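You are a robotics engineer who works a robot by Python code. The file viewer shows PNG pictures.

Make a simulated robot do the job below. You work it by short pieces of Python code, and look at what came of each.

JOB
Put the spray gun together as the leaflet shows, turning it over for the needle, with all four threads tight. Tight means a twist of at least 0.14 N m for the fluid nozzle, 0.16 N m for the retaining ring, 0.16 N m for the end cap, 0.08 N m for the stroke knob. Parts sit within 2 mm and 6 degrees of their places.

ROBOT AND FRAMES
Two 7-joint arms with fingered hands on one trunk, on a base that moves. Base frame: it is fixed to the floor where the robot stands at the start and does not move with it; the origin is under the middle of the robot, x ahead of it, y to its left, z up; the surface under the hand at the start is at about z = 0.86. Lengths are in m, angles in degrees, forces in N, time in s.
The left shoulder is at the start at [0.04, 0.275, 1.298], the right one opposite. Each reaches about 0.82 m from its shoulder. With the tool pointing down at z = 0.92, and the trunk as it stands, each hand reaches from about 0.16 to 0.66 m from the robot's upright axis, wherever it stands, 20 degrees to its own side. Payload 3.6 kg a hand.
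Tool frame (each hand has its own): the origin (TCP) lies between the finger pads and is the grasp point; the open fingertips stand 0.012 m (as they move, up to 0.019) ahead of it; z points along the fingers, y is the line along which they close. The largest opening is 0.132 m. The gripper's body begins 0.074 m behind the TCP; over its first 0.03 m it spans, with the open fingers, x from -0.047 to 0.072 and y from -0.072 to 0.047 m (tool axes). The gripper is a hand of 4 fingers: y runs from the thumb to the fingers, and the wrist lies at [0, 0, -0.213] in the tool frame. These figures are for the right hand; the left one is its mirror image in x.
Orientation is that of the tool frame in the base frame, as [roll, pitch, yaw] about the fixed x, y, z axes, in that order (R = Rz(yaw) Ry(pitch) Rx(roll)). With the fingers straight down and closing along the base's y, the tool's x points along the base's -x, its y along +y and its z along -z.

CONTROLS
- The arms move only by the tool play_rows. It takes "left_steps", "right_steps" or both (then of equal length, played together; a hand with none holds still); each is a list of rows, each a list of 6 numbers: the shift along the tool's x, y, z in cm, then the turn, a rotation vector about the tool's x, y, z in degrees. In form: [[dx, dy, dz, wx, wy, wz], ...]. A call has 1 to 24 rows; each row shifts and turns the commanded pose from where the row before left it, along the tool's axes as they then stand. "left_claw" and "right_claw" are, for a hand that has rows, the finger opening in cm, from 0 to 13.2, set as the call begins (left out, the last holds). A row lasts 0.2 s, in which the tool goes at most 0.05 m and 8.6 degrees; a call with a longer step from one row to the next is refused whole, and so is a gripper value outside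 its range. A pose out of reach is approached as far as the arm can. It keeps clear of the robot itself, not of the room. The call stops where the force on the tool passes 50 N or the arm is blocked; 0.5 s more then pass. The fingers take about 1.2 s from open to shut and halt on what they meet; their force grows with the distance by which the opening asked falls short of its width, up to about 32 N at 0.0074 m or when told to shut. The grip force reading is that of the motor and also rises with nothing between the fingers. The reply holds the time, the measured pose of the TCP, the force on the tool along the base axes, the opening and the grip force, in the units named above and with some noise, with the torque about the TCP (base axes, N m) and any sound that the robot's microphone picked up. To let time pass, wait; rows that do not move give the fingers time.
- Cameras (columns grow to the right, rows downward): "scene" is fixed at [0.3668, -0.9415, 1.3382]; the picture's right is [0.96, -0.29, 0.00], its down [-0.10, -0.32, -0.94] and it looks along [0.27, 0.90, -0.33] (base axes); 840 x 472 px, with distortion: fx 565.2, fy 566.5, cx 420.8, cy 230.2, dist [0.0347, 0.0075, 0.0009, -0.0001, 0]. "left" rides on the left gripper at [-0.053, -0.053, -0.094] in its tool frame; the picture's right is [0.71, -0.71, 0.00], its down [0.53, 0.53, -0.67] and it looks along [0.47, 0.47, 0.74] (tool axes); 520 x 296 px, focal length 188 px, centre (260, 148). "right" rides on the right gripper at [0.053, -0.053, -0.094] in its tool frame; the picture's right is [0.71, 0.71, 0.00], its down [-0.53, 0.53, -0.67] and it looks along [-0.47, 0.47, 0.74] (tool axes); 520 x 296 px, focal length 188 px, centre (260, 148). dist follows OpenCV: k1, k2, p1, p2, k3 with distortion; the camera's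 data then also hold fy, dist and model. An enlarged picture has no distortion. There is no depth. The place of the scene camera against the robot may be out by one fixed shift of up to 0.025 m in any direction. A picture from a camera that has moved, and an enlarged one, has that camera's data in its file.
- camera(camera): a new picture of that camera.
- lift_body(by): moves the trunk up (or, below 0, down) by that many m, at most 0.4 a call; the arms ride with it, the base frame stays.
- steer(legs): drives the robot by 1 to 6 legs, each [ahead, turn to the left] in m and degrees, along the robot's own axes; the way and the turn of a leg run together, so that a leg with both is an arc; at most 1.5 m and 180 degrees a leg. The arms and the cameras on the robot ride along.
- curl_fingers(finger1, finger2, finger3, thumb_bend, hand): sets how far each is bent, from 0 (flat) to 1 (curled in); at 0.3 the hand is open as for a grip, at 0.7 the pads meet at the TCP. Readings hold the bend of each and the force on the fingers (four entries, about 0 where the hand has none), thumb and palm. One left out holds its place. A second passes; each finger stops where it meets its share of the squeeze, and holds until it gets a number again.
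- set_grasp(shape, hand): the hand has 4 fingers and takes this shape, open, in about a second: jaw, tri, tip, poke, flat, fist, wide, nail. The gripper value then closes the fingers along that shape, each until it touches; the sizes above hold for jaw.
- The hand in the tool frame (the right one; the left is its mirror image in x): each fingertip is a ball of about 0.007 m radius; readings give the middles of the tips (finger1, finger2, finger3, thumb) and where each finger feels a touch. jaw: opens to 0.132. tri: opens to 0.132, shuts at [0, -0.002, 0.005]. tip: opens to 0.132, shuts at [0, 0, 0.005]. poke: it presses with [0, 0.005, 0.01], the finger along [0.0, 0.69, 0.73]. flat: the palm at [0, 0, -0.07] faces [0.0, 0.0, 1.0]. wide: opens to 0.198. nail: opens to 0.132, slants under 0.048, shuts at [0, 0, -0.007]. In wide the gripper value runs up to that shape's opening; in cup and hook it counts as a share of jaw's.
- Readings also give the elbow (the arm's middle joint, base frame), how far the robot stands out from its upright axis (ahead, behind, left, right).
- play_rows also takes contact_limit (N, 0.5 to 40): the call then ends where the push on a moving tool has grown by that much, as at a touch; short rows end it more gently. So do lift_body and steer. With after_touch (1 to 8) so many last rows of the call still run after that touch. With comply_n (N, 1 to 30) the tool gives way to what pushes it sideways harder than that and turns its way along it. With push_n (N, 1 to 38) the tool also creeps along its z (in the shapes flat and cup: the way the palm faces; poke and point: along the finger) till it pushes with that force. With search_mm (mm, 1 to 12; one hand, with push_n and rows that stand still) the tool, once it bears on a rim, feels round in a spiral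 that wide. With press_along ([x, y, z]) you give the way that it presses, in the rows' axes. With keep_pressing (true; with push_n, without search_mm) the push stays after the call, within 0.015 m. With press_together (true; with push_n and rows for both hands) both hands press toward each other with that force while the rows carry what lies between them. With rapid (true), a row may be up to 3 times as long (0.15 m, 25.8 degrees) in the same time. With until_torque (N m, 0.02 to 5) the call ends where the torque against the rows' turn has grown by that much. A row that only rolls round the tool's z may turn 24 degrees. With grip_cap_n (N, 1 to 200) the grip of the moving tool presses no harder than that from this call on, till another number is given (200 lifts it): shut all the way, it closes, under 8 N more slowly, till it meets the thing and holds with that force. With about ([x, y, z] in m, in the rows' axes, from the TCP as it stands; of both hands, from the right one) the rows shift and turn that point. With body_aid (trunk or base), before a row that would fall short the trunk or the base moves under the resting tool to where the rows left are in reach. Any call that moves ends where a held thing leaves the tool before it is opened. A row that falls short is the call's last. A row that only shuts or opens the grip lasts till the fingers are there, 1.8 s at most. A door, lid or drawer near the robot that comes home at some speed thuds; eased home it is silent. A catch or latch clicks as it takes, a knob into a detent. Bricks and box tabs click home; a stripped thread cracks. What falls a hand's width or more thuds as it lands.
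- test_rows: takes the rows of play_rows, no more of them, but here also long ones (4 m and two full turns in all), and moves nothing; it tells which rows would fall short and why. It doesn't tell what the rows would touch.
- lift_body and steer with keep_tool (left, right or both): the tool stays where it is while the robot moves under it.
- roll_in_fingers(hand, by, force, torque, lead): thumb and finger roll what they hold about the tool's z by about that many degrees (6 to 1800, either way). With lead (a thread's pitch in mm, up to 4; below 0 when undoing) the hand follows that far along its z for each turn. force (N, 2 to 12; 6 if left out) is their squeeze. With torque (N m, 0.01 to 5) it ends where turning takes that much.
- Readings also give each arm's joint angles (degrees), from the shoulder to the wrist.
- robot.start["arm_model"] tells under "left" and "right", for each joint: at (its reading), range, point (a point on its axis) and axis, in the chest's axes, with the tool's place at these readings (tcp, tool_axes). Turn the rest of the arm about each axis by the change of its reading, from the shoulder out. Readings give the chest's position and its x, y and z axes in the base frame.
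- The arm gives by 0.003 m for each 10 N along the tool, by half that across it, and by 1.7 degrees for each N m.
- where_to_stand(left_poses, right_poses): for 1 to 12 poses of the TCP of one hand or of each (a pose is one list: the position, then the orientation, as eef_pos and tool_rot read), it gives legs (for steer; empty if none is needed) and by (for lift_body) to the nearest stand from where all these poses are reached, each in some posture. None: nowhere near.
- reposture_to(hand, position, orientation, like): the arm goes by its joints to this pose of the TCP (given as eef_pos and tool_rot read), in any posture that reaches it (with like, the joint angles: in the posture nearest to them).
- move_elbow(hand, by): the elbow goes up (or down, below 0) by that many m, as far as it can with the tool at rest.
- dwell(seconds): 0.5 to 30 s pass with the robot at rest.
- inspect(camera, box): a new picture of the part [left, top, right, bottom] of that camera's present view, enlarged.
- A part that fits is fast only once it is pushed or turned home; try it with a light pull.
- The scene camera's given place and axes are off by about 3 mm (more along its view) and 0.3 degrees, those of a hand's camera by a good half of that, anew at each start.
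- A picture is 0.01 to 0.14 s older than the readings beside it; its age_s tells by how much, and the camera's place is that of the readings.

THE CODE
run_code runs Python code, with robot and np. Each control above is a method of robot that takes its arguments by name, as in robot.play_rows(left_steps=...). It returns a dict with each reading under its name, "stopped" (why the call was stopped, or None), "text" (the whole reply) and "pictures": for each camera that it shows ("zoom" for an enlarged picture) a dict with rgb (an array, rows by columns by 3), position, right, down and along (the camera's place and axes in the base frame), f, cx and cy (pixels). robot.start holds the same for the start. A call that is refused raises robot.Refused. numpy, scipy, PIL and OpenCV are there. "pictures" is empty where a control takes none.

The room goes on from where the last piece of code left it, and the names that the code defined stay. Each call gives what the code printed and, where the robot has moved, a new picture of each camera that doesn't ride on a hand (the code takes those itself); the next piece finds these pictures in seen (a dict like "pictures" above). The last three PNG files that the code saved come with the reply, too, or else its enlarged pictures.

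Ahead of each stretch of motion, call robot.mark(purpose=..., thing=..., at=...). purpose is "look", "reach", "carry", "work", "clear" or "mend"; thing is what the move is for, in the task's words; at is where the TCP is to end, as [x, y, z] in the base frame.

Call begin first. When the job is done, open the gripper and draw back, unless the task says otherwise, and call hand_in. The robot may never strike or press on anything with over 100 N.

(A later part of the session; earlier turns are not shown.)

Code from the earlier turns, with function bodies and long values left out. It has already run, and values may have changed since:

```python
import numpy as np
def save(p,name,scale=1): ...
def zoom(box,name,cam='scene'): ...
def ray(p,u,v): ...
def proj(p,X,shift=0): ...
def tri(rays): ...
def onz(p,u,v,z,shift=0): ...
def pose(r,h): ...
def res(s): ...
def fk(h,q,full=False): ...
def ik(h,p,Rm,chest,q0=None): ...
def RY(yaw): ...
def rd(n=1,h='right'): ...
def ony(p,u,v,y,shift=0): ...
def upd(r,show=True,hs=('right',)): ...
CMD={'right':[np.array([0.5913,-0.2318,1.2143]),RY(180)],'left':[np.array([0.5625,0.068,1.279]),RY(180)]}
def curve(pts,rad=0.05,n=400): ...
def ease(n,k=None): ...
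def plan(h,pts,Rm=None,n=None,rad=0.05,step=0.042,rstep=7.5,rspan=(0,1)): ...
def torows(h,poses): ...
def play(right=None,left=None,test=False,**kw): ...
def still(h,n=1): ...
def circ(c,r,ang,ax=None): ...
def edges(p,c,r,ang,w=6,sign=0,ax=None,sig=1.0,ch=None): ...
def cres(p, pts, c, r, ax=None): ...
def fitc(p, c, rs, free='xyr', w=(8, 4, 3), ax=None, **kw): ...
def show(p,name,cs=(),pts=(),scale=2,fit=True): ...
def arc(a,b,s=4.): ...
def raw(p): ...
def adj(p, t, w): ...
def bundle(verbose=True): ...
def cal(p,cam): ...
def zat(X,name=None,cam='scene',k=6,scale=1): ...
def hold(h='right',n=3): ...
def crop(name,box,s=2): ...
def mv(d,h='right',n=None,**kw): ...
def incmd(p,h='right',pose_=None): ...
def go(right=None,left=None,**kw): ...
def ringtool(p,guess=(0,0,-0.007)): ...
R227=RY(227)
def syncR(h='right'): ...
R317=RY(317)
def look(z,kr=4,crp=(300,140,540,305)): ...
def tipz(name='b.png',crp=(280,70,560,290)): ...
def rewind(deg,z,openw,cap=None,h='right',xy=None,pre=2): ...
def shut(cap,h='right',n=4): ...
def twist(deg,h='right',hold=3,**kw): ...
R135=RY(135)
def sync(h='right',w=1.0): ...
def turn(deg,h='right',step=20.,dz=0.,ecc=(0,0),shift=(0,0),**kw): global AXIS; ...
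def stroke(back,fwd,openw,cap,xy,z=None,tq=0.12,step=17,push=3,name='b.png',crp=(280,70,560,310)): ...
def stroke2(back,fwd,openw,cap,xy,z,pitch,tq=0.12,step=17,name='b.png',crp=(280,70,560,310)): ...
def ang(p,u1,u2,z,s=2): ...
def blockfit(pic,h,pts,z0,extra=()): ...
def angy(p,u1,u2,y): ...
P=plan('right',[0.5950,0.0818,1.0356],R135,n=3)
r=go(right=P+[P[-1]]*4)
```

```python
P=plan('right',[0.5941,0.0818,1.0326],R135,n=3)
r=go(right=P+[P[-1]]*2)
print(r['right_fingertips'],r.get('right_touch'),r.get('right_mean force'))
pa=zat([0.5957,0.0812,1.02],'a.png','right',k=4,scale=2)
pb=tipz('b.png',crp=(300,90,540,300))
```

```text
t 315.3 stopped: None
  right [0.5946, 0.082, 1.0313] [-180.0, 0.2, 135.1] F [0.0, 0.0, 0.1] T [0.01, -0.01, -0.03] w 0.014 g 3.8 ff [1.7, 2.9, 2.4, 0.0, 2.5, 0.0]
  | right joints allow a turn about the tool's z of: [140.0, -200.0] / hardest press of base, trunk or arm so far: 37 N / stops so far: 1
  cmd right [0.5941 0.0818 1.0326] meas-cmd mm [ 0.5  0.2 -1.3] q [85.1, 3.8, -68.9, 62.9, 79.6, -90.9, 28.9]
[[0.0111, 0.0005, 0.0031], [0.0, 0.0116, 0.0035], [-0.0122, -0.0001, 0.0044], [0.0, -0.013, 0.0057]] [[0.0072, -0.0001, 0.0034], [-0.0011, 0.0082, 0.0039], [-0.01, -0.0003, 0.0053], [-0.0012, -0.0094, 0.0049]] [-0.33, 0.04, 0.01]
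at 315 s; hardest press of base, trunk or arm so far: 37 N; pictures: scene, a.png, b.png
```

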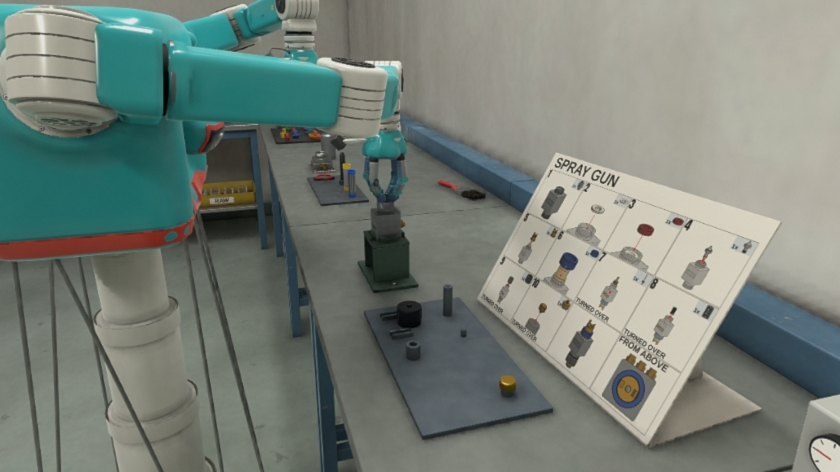

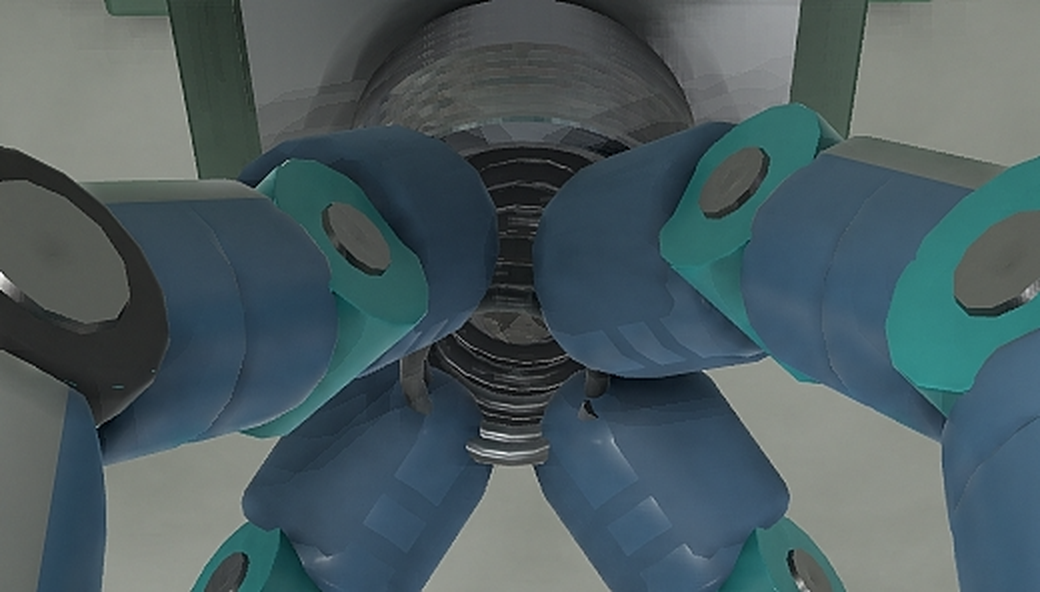

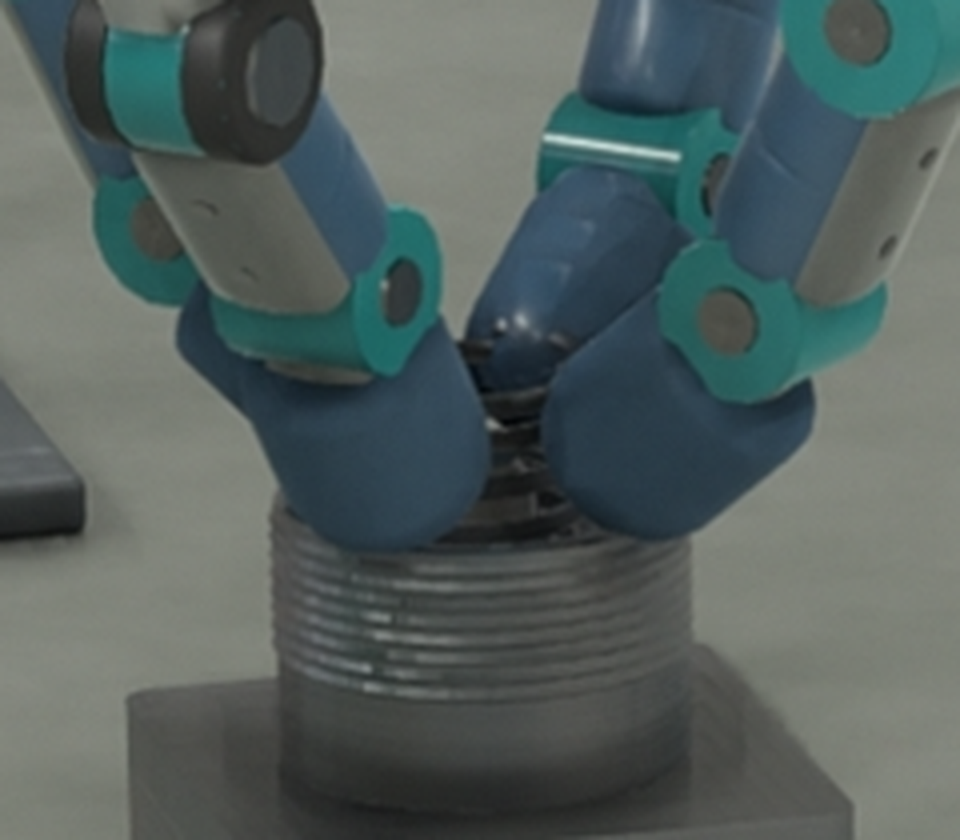

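```python
robot.mark(purpose='clear',thing='spring',at=[0.594,0.0815,1.06])
P=still('right',3)+plan('right',[0.594,0.0815,1.06],R135,n=3)
r=go(right=P,right_claw=6.4)
pa=zat([0.5957,0.0812,1.02],'a.png','right',k=4,scale=2)
pb=tipz('b.png',crp=(300,90,540,300))
```

```text
t 318.0 stopped: None
  right [0.5941, 0.0811, 1.0578] [-180.0, 0.2, 135.1] F [-0.1, 0.3, -0.2] T [-0.01, 0.0, -0.02] w 0.0629 g 0.0 ff [0.0, 0.0, 0.0, 0.1, 0.0, 0.0]
  | right joints allow a turn about the tool's z of: [140.0, -200.0] / hardest press of base, trunk or arm so far: 37 N / stops so far: 1
  cmd right [0.594  0.0815 1.06  ] meas-cmd mm [ 0.1 -0.4 -2.2] q [87.2, 4.7, -66.8, 64.0, 80.9, -93.4, 29.6]
at 318 s; hardest press of base, trunk or arm so far: 37 N; pictures: scene, a.png, b.png
```

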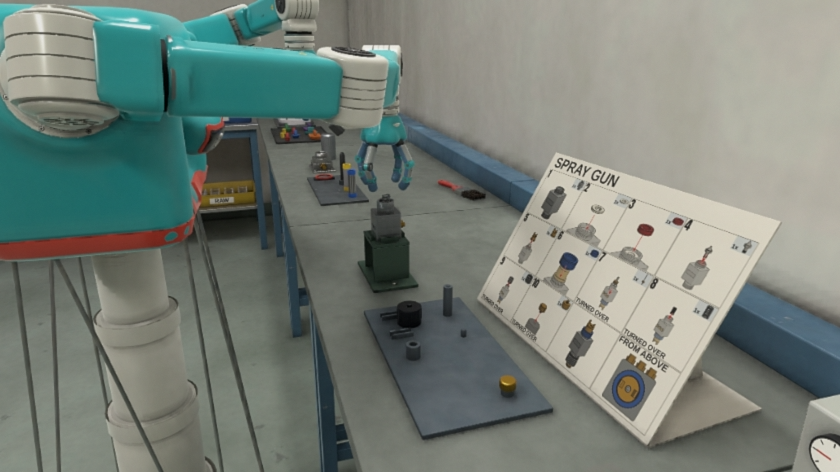

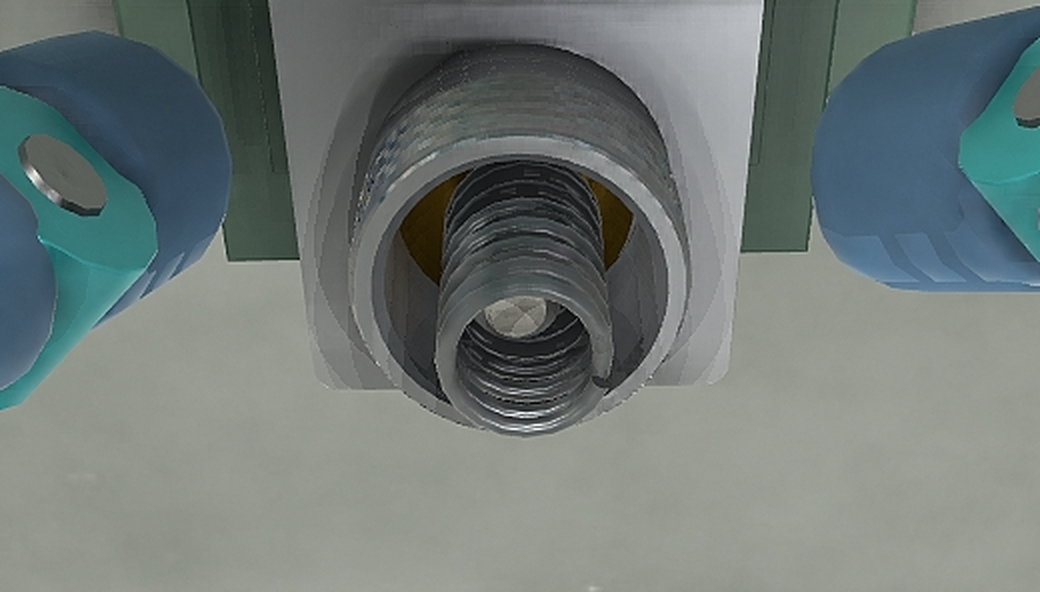

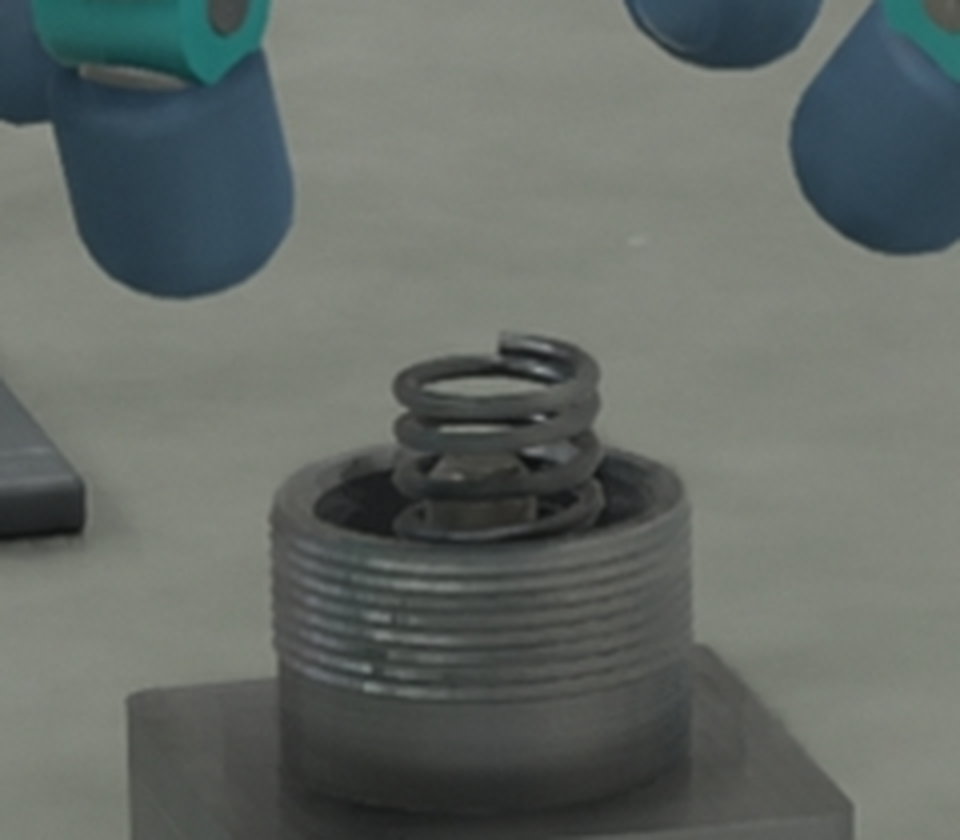

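```python
robot.mark(purpose='reach',thing='end cap',at=[0.5823,-0.1374,0.895])
P=plan('right',[[0.590,-0.01,1.065],[0.5823,-0.13,1.0],[0.5823,-0.1374,0.94]],R227,rad=0.04)
print(len(P))
r=go(right=P,right_claw=6.2,grip_cap_n=200)
pa=zat([0.5823,-0.1374,0.895],'a.png','right',k=3,scale=2)
pb=zat([0.5823,-0.1374,0.895],'b.png')
```

```text
16
t 321.6 stopped: None
  right [0.5833, -0.1376, 0.94] [-179.8, 0.2, -133.2] F [0.4, 0.1, -0.4] T [-0.01, 0.0, 0.02] w 0.0617 g 0.1 ff [0.0, 0.0, 0.0, 0.0, 0.0, 0.1]
  | right joints allow a turn about the tool's z of: [260.0, -110.0] / hardest press of base, trunk or arm so far: 37 N / stops so far: 1
  cmd right [ 0.5823 -0.1374  0.94  ] meas-cmd mm [ 1.  -0.2  0. ] q [66.8, 39.2, -76.1, 98.0, 74.0, -80.8, -64.7]
at 322 s; hardest press of base, trunk or arm so far: 37 N; pictures: scene, a.png, b.png
```

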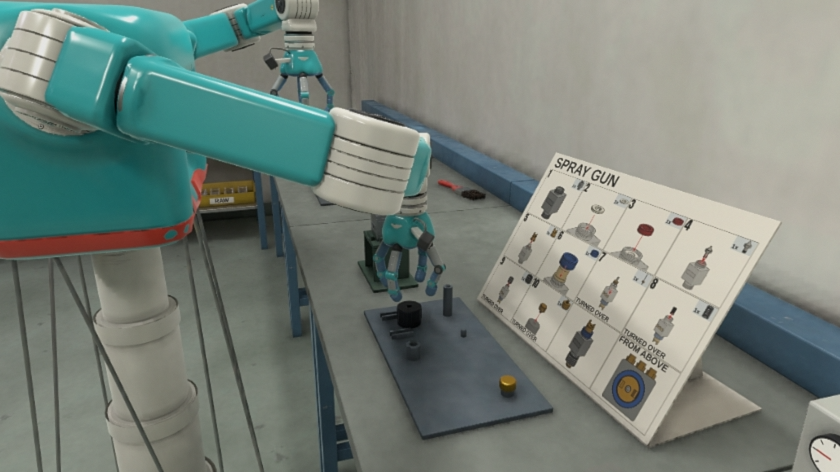

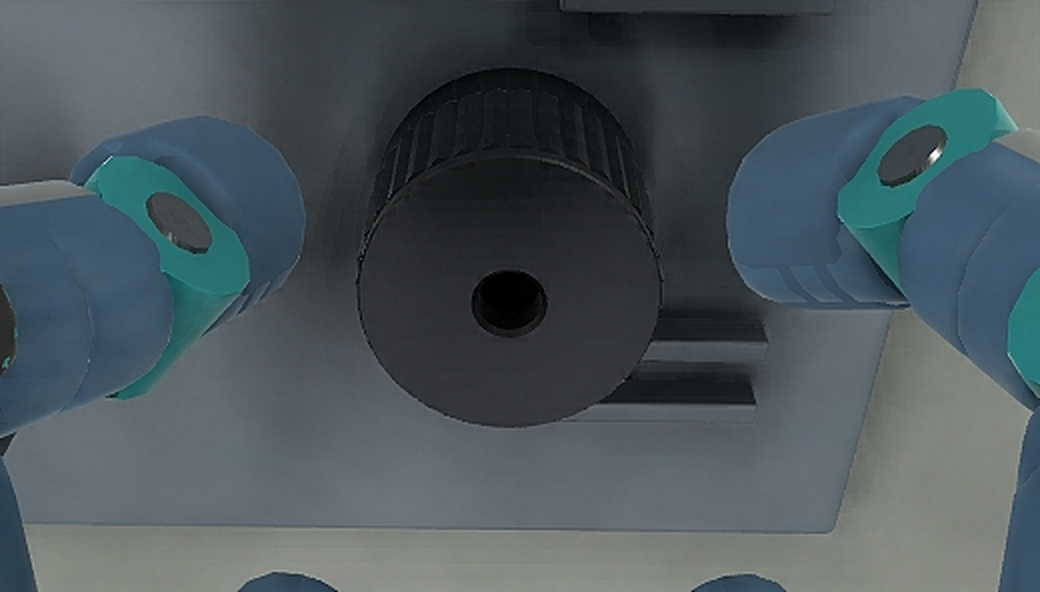

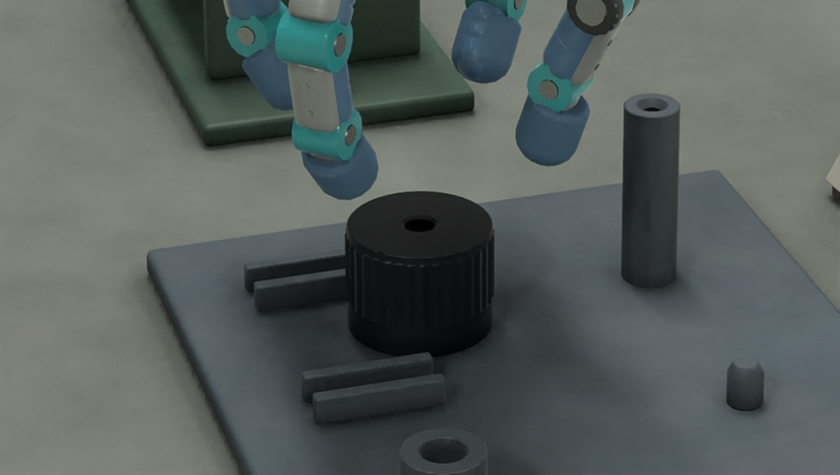

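```python
q=incmd(pa)
Xc=onz(q,509.5/2,303/2,0.8994);X,e=tri([ray(q,509.5/2,303/2),ray(pb,420,224)]);print(Xc,X,e,onz(pb,420,224,0.8994))
tx,ty=Xc[0],Xc[1]
assert abs(tx-0.5823)<0.003 and abs(ty+0.1374)<0.003
P=plan('right',[tx,ty,0.8965],R227)
r=go(right=P)
r=shut(12,n=4)
print(r['right_fingertips'])
pa=zat([0.5823,-0.1374,0.895],'a.png','right',k=3,scale=2)
pb=zat([0.5823,-0.1374,0.895],'b.png')
```

```text
[ 0.5826 -0.1376  0.8994] [ 0.5825 -0.1375  0.8992] [np.float64(5.855749635816332e-05), np.float64(5.8557496358017854e-05)] [ 0.5824 -0.1378  0.8994]
t 322.6 stopped: None
  right [0.5824, -0.1382, 0.8947] [-179.9, -0.1, -133.2] F [-0.9, 0.6, 1.1] T [-0.02, 0.01, 0.0] w 0.0617 g 0.1 ff [0.1, 0.0, 0.0, 0.0, 0.0, 0.0]
  | right joints allow a turn about the tool's z of: [270.0, -110.0] / hardest press of base, trunk or arm so far: 37 N / stops so far: 1
  cmd right [ 0.5826 -0.1376  0.8965] meas-cmd mm [-0.2 -0.6 -1.8] q [63.3, 36.4, -78.4, 93.2, 70.4, -77.1, -66.5]
t 324.7 stopped: None
  right [0.5824, -0.1383, 0.8946] [-179.9, -0.1, -133.3] F [-0.1, -1.4, 0.1] T [-0.02, -0.04, 0.01] w 0.0361 g 12.1 ff [9.1, 10.4, 10.9, 0.0, 9.6, 0.1]
  | right joints allow a turn about the tool's z of: [270.0, -110.0] / hardest press of base, trunk or arm so far: 37 N / stops so far: 1
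  cmd right [ 0.5826 -0.1376  0.8965] meas-cmd mm [-0.2 -0.7 -1.9] q [63.3, 36.4, -78.4, 93.2, 70.4, -77.1, -66.5]
  mean [0.28, -0.06, 0.23] touch [[0.0191, 0.0016, 0.0043], [-0.0013, 0.0218, 0.005], [-0.0211, 0.0011, 0.005], [-0.0015, -0.0184, 0.0056]]
[[0.0234, -0.0002, 0.0055], [0.0, 0.0258, 0.005], [-0.0256, 0.0001, 0.005], [-0.0006, -0.0231, 0.0048]]
at 325 s; hardest press of base, trunk or arm so far: 37 N; pictures: scene, a.png, b.png
```

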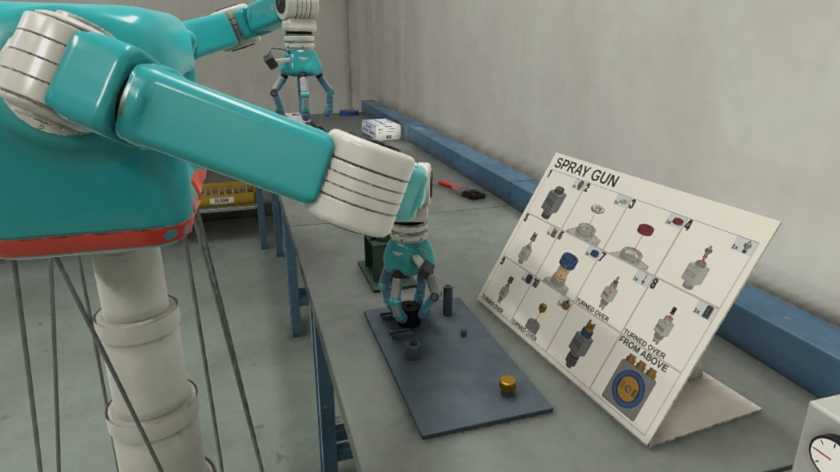

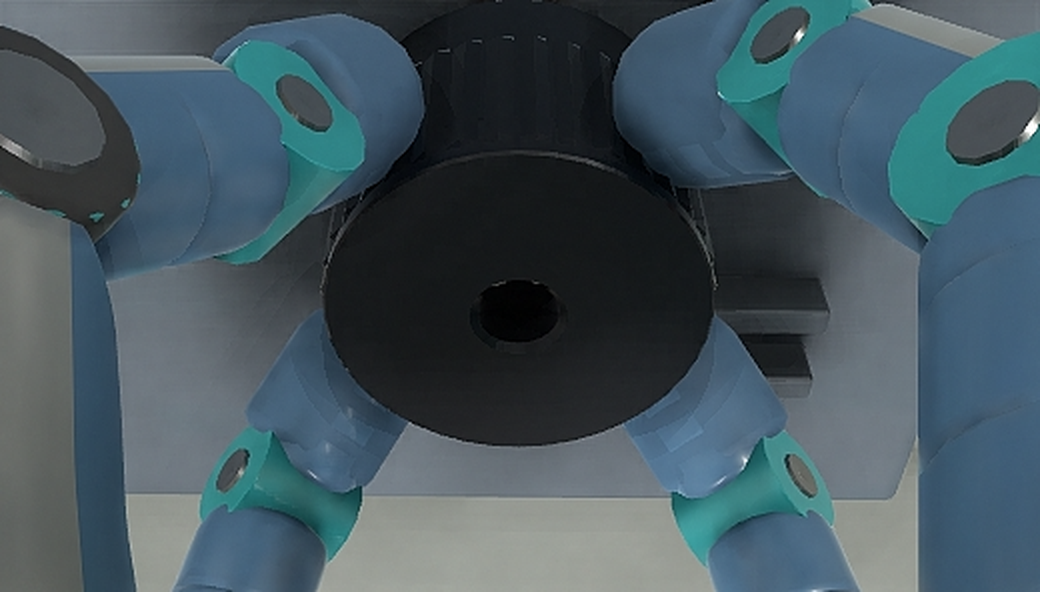

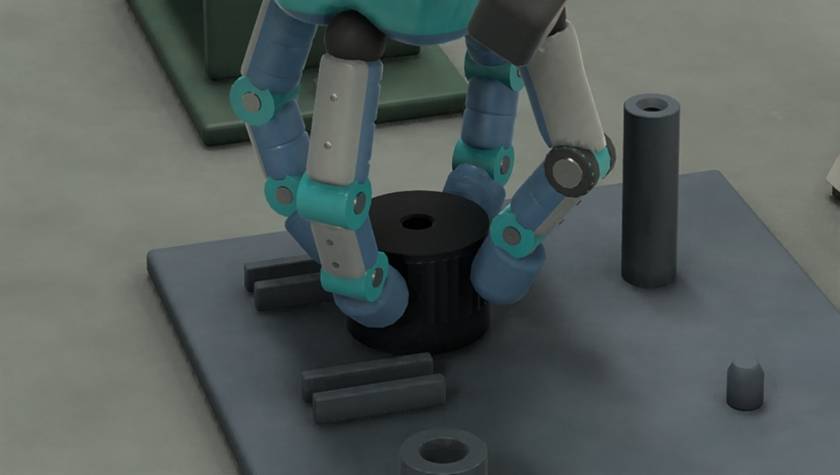

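```python
robot.mark(purpose='carry',thing='end cap',at=[0.5967,0.0818,1.04])
P=plan('right',[[0.5826,-0.1376,0.96],[0.590,-0.01,1.08],[0.5967,0.0818,1.064]],R317,rad=0.04,step=0.036,rspan=(0.1,1))
print(len(P));print(np.round([p[0] for p in P],3))
r=go(right=P)
print(r.get('right_touch'))
pa=zat([0.5957,0.0812,1.04],'a.png','right',k=3,scale=2)
pb=tipz('b.png',crp=(300,50,540,280))
```

```text
17
[[ 0.583 -0.138  0.901]
 [ 0.583 -0.138  0.912]
 [ 0.583 -0.137  0.93 ]
 [ 0.583 -0.132  0.953]
 [ 0.584 -0.121  0.973]
 [ 0.584 -0.106  0.99 ]
 [ 0.585 -0.089  1.006]
 [ 0.586 -0.072  1.022]
 [ 0.587 -0.055  1.038]
 [ 0.588 -0.038  1.054]
 [ 0.59  -0.019  1.067]
 [ 0.591  0.003  1.074]
 [ 0.593  0.026  1.074]
 [ 0.594  0.049  1.07 ]
 [ 0.596  0.066  1.067]
 [ 0.596  0.077  1.065]
 [ 0.597  0.082  1.064]]
t 328.6 stopped: None
  right [0.5982, 0.0815, 1.0631] [-180.0, 0.1, -43.1] F [0.2, 0.5, -0.3] T [-0.03, 0.03, 0.02] w 0.0354 g 11.8 ff [9.1, 11.9, 11.8, 0.1, 10.9, 0.0]
  | right joints allow a turn about the tool's z of: [320.0, -20.0] / hardest press of base, trunk or arm so far: 37 N / stops so far: 1
  cmd right [0.5967 0.0818 1.064 ] meas-cmd mm [ 1.5 -0.3 -0.9] q [91.9, 6.2, -73.0, 63.3, 88.5, -89.0, -152.5]
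[[0.0194, 0.0009, 0.0038], [-0.0013, 0.0216, 0.0048], [-0.0212, 0.0005, 0.0054], [-0.0012, -0.0195, 0.0053]]
at 329 s; hardest press of base, trunk or arm so far: 37 N; pictures: scene, a.png, b.png
```

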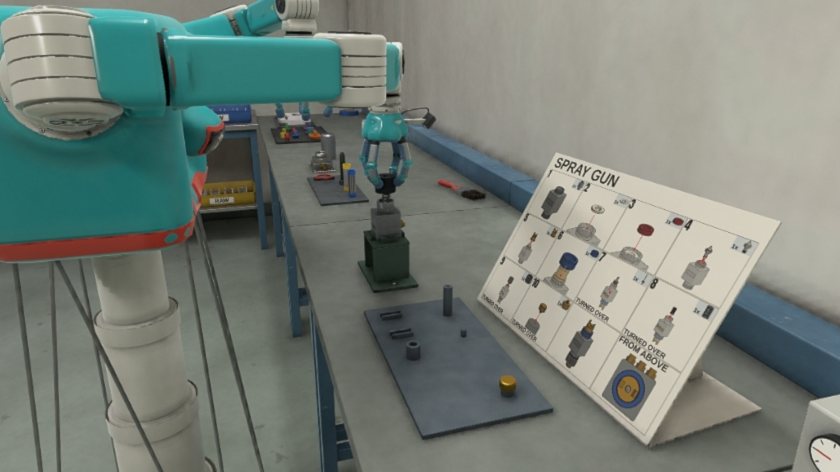

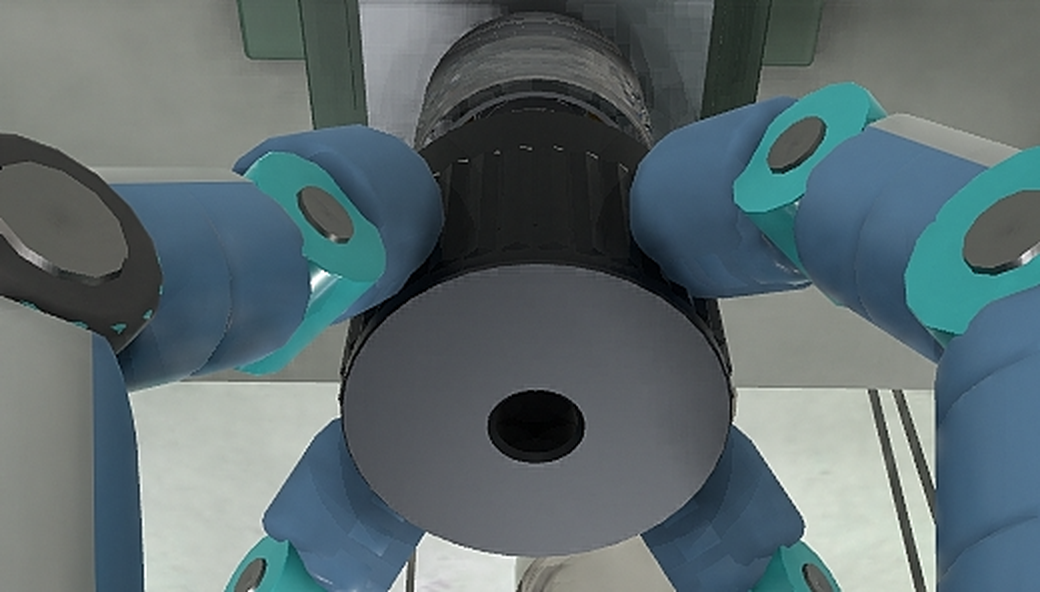

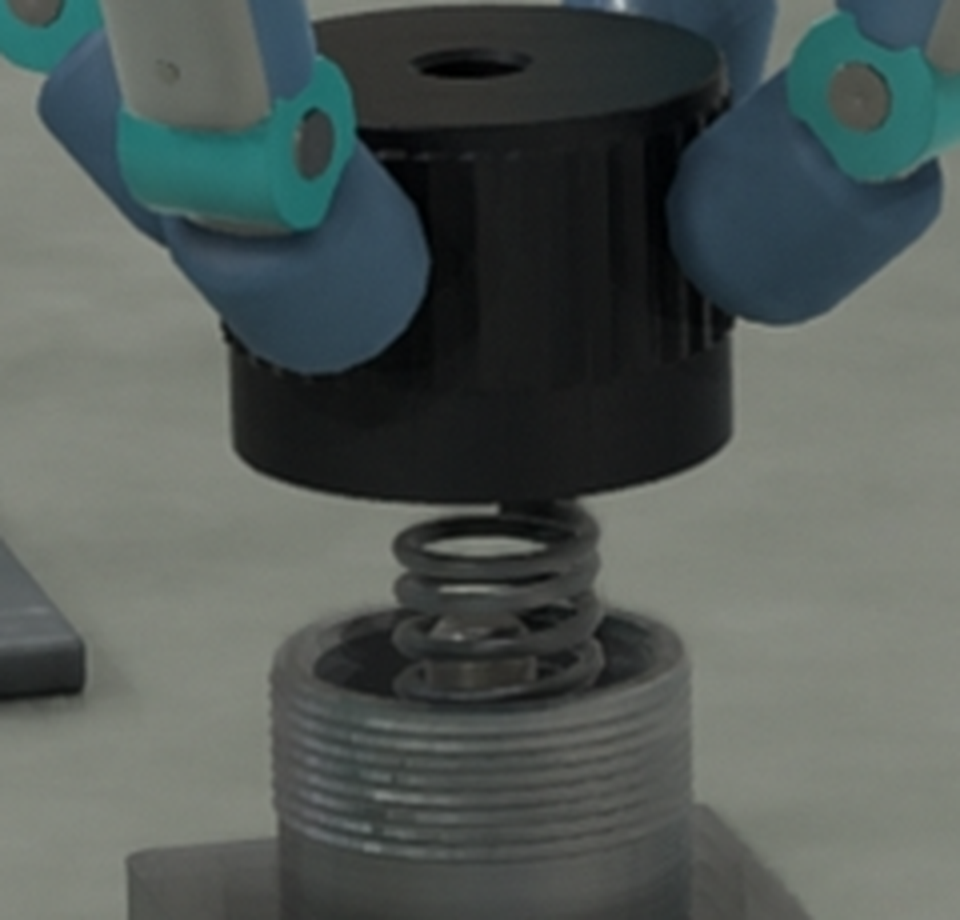

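```python
q=incmd(pa)
print('cap top',onz(q,536.5/2,426/2,1.067))
c1,_=fitc(q,[0.595,0.0815,0.9958],[(0.0166,0,arc(-55,55,3),0)],free='xy',w=(8,4,3))
c2,_=fitc(q,[0.595,0.0815,1.0356],[(0.0198,0,arc(-38,38,3),0)],free='xy',w=(8,4,3))
c3,_=fitc(q,[0.595,0.0815,1.067],[(0.0195,0,arc(0,360,4),0)],free='xyz',w=(8,4,3))
for X in (c1,c2,c3): print(proj(q,X)*2)
```

```text
cap top [0.5946 0.0813 1.067 ]
fit [594.77  81.27 995.8 ] r [16.6] med px 0.19 n 30
fit [ 596.68   80.84 1035.6 ] r [19.8] med px 0.97 n 20
fit [ 597.49   81.46 1070.63] r [19.5] med px 0.23 n 82
[531.8991 121.3047]
[538.2366 250.1349]
[536.4425 427.3998]
at 329 s; hardest press of base, trunk or arm so far: 37 N; pictures: none, as the robot has not moved
```

```python
P=plan('right',[[0.5963,0.0820,1.058],[0.5963,0.0820,1.030]],R317,rad=0.004,step=0.006)
r=go(right=P,contact_limit=4)
print(r.get('right_touch'))
pa=zat([0.5957,0.0812,1.02],'a.png','right',k=3,scale=2)
pb=tipz('b.png',crp=(300,90,540,320))
```

```text
t 330.7 stopped: stopped in row 7 (right hand): the force on the tool changed by as much as was asked; the commanded pose now lies on the row's line, as far along as the tool got
  right [0.5974, 0.0814, 1.0386] [-180.0, 0.1, -43.2] F [0.5, -0.5, 1.6] T [-0.02, -0.01, -0.04] w 0.0354 g 11.7 ff [9.3, 12.1, 11.9, 0.1, 10.3, 0.1]
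  | right joints allow a turn about the tool's z of: [330.0, -20.0] / hardest press of base, trunk or arm so far: 37 N / stops so far: 1 / stopped in row 7 (right hand): the force on the tool changed by as much as was asked; the commanded pose now lies on the row's line, as far along as the tool got
  cmd right [0.5974 0.0814 1.0386] meas-cmd mm [0. 0. 0.] q [89.5, 5.3, -74.2, 62.8, 86.6, -87.1, -152.6]
[[0.0193, 0.0011, 0.0048], [-0.0005, 0.0223, 0.0049], [-0.0206, 0.0011, 0.0048], [-0.0007, -0.0196, 0.0048]]
at 331 s; hardest press of base, trunk or arm so far: 37 N; pictures: scene, a.png, b.png
```

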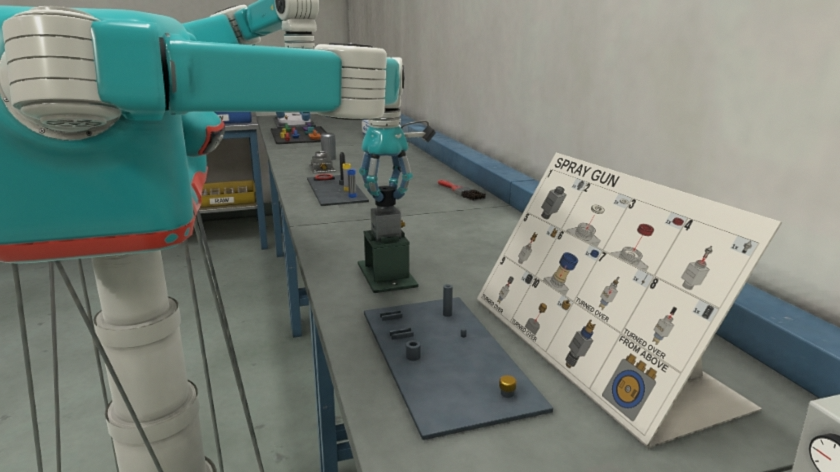

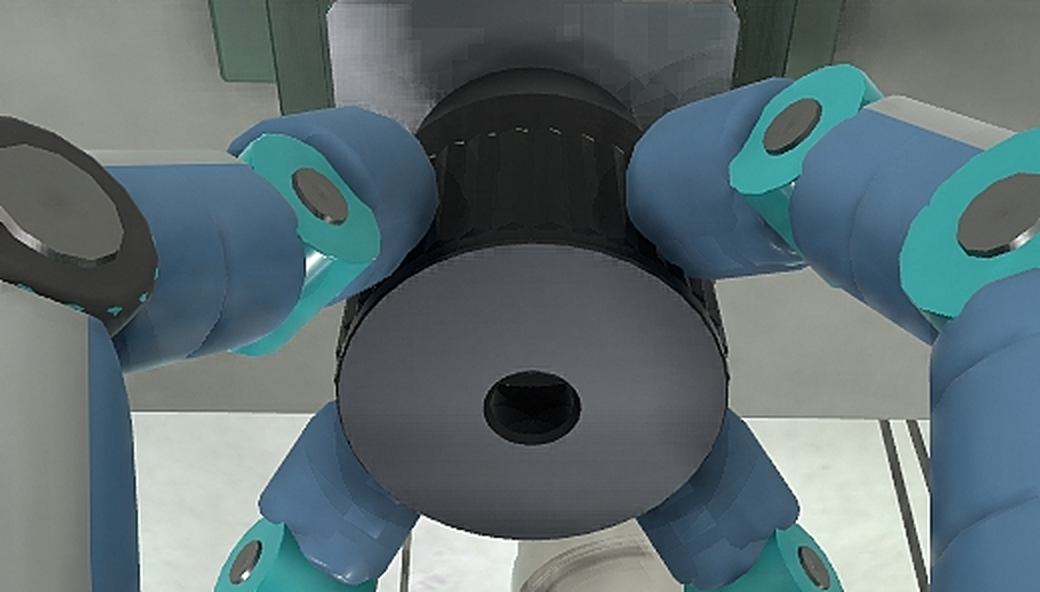

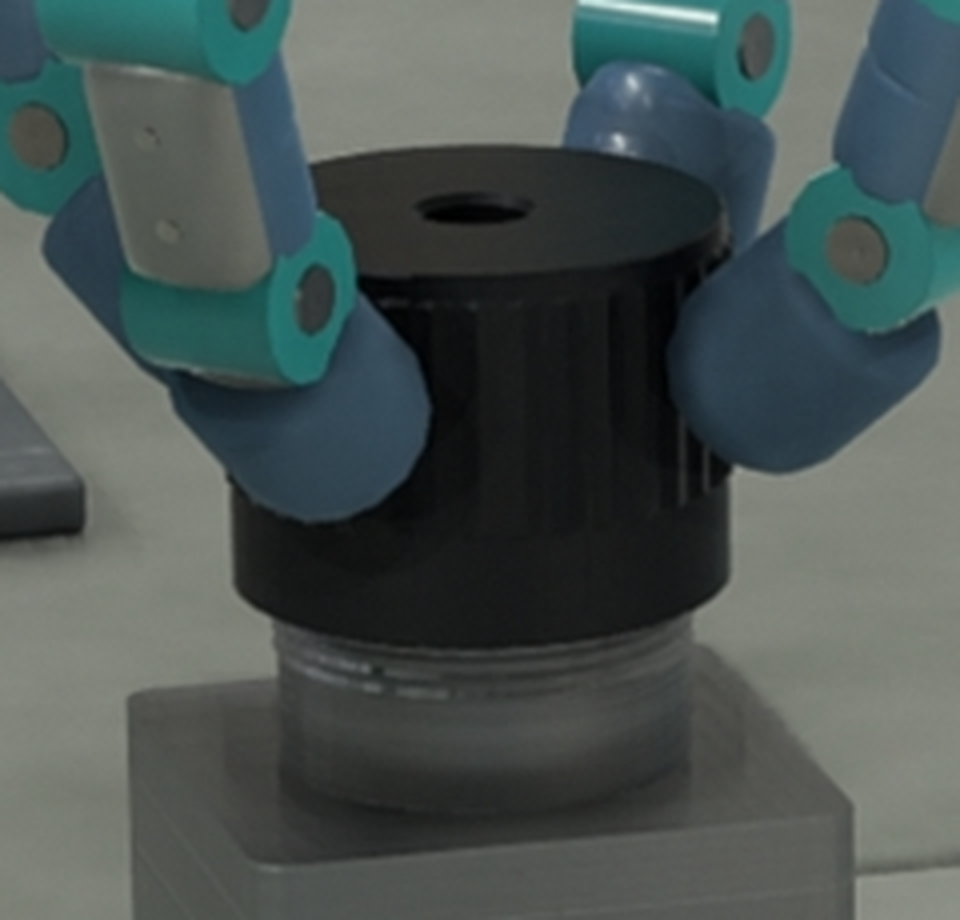

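```python
CMD['right']=[np.array([0.5963,0.0820,1.0392]),R317.copy()]
robot.mark(purpose='work',thing='end cap',at=[0.595,0.0815,1.036])
CR=(300,90,540,320)
r=turn(260,push_n=3,until_torque=0.12,ecc=(-0.9,1.5),step=17)
print(AXIS,r.get('right_touch'))
pb=tipz('b.png',crp=CR)
```

```text
t 334.6 stopped: None
  right [0.5957, 0.0842, 1.0368] [-179.9, 0.0, 56.6] F [1.2, -0.7, 2.3] T [0.01, -0.01, 0.07] w 0.0359 g 12.2 ff [9.9, 12.6, 11.8, 0.1, 9.5, 0.0]
  | right joints allow a turn about the tool's z of: [70.0, -280.0] / hardest press of base, trunk or arm so far: 37 N / stops so far: 1
  cmd right [0.5957 0.0842 1.0368] meas-cmd mm [0. 0. 0.] q [79.2, 0.4, -57.1, 62.8, 67.6, -99.3, 105.3]
[0.5946 0.0815] [[0.0203, 0.0015, 0.005], [0.0002, 0.0217, 0.005], [-0.0213, 0.0006, 0.0053], [-0.0012, -0.0193, 0.0056]]
at 335 s; hardest press of base, trunk or arm so far: 37 N; pictures: scene, b.png
```

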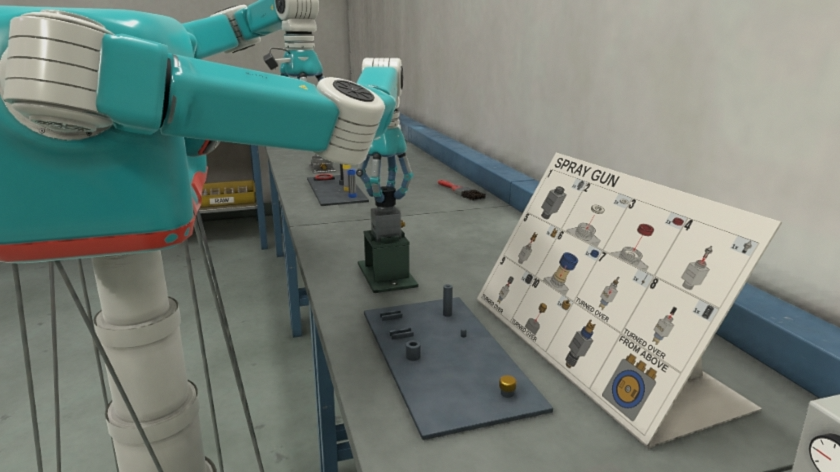

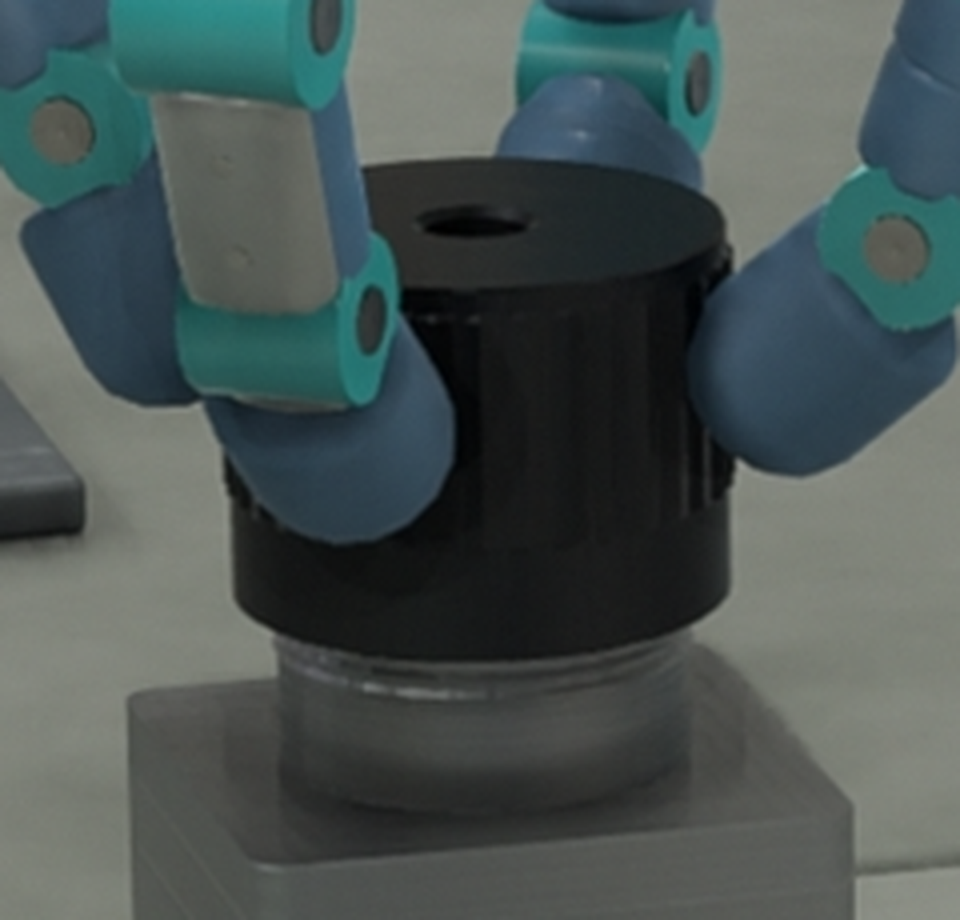

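```python
print(CMD['right'][0])
r=stroke2(260,260,5.2,12,xy=(0.5957,0.0818),z=CMD['right'][0][2]+0.0003,pitch=1.5,tq=0.13,step=17,crp=CR)
print(AXIS)
```

```text
[0.5939 0.0831 1.0368]
t 338.9 stopped: None
  right [0.597, 0.0818, 1.0369] [179.7, 0.1, -42.8] F [-0.8, -0.1, 0.2] T [-0.02, -0.01, -0.01] w 0.0522 g 0.0 ff [0.1, 0.0, 0.1, 0.1, 0.0, 0.0]
  | right joints allow a turn about the tool's z of: [330.0, -20.0] / hardest press of base, trunk or arm so far: 37 N / stops so far: 1
  cmd right [0.5957 0.0818 1.0371] meas-cmd mm [ 1.3  0.  -0.2] q [86.4, 4.0, -69.7, 62.3, 81.5, -90.4, -153.7]
t 340.4 stopped: None
  right [0.5967, 0.0822, 1.0366] [179.9, 0.1, -43.0] F [0.2, 1.7, 0.1] T [0.05, -0.04, 0.01] w 0.036 g 8.0 ff [6.8, 7.2, 8.1, 0.1, 8.3, 0.0]
  | right joints allow a turn about the tool's z of: [330.0, -20.0] / hardest press of base, trunk or arm so far: 37 N / stops so far: 1
  cmd right [0.5957 0.0818 1.0371] meas-cmd mm [ 1.   0.4 -0.5] q [86.3, 4.1, -69.7, 62.5, 81.5, -90.4, -153.3]
  mean [-0.2, 0.58, 0.15] touch [[0.0197, 0.0001, 0.0052], [0.0005, 0.0208, 0.0045], [-0.0204, 0.0007, 0.005], [0.0, -0.0188, 0.0047]]
t 344.3 stopped: None
  right [0.5952, 0.0826, 1.0345] [-179.8, 0.3, 57.0] F [-2.4, -1.0, 1.4] T [0.01, 0.06, 0.02] w 0.0353 g 12.3 ff [8.7, 9.1, 10.4, 0.0, 10.0, 0.0]
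  | right joints allow a turn about the tool's z of: [70.0, -280.0] / hardest press of base, trunk or arm so far: 37 N / stops so far: 1
  cmd right [0.5946 0.082  1.036 ] meas-cmd mm [ 0.6  0.6 -1.5] q [79.2, 0.3, -57.4, 62.4, 67.7, -99.2, 104.5]
ecc [-0.2  0.7] [[0.0194, 0.0002, 0.0052], [0.0007, 0.0216, 0.0052], [-0.0191, 0.0003, 0.0043], [-0.0002, -0.0185, 0.0049]]
[0.595  0.0815]
at 344 s; hardest press of base, trunk or arm so far: 37 N; pictures: scene, b.png
```

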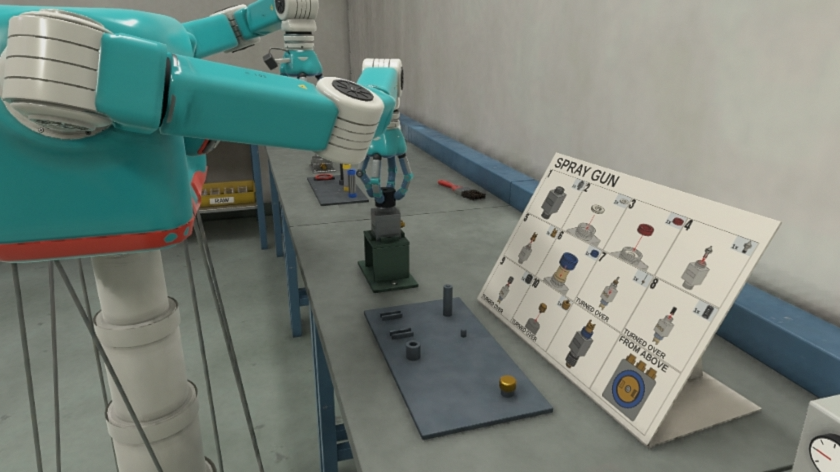

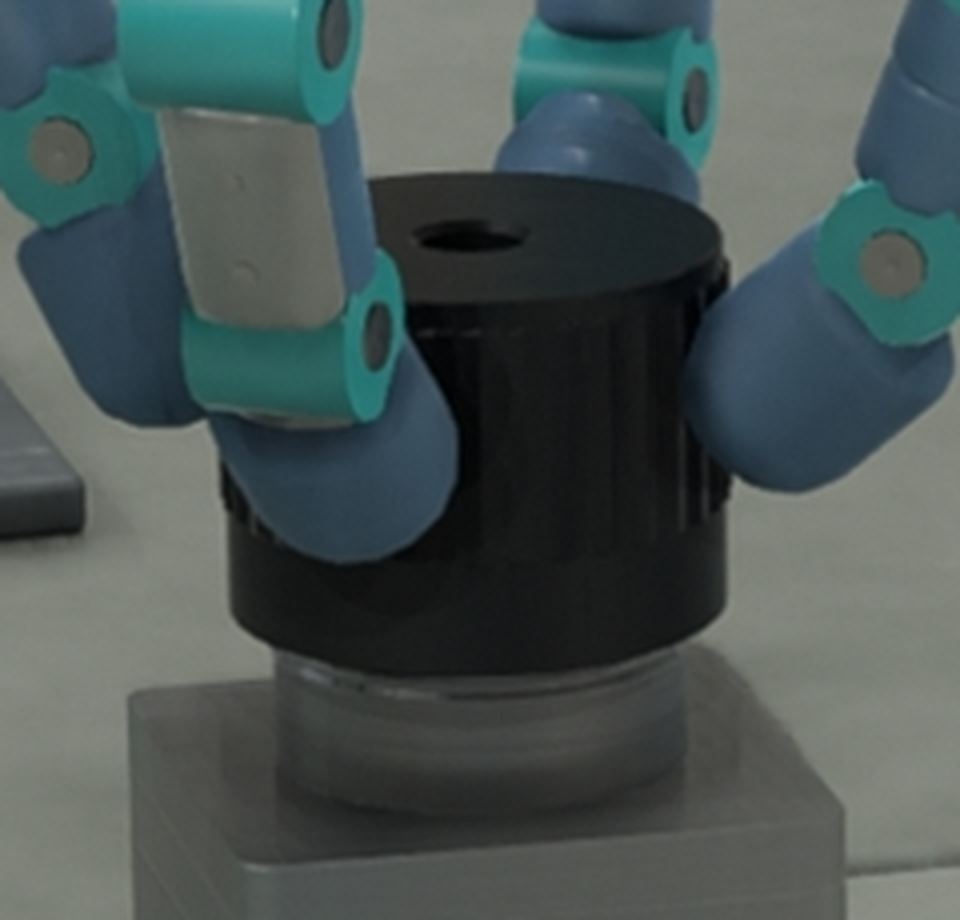

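```python
r=stroke2(260,260,5.2,13,xy=(0.5955,0.0818),z=CMD['right'][0][2],pitch=1.5,tq=0.12,step=17,crp=CR)
print(AXIS)
```

```text
t 348.5 stopped: None
  right [0.5974, 0.0821, 1.035] [-180.0, -0.2, -43.2] F [-0.1, -0.9, -0.6] T [0.04, -0.01, -0.02] w 0.0514 g 0.0 ff [0.0, 0.0, 0.0, 0.0, 0.0, 0.1]
  | right joints allow a turn about the tool's z of: [330.0, -20.0] / hardest press of base, trunk or arm so far: 37 N / stops so far: 1
  cmd right [0.5955 0.0818 1.036 ] meas-cmd mm [ 1.9  0.3 -1. ] q [86.6, 4.2, -70.8, 62.6, 81.9, -89.5, -152.9]
t 350.1 stopped: None
  right [0.5974, 0.0816, 1.0349] [-180.0, -0.1, -43.2] F [0.5, 0.8, -0.5] T [0.03, 0.02, -0.02] w 0.0367 g 8.9 ff [6.4, 8.0, 7.9, 0.1, 8.1, 0.0]
  | right joints allow a turn about the tool's z of: [330.0, -20.0] / hardest press of base, trunk or arm so far: 37 N / stops so far: 1
  cmd right [0.5955 0.0818 1.036 ] meas-cmd mm [ 1.9 -0.2 -1.1] q [86.5, 4.3, -70.8, 62.8, 82.0, -89.5, -152.9]
  mean [0.31, 0.44, 0.3] touch [[0.019, 0.0003, 0.0041], [-0.0012, 0.0206, 0.005], [-0.0212, 0.0003, 0.0048], [-0.001, -0.0188, 0.0044]]
t 354.0 stopped: None
  right [0.5959, 0.0825, 1.0339] [-179.9, 0.2, 56.5] F [-2.1, 0.4, 0.9] T [-0.03, 0.02, 0.02] w 0.0367 g 9.4 ff [7.2, 8.1, 9.4, 0.0, 7.5, 0.1]
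  | right joints allow a turn about the tool's z of: [70.0, -280.0] / hardest press of base, trunk or arm so far: 37 N / stops so far: 1
  cmd right [0.5944 0.0829 1.0349] meas-cmd mm [ 1.5 -0.4 -1. ] q [79.0, 0.1, -57.2, 62.2, 67.4, -99.1, 104.7]
ecc [-0.8  0.6] [[0.0196, 0.0008, 0.0053], [-0.0008, 0.0211, 0.0053], [-0.0224, 0.0011, 0.0053], [-0.001, -0.0192, 0.0047]]
[0.5945 0.0819]
at 354 s; hardest press of base, trunk or arm so far: 37 N; pictures: scene, b.png
```

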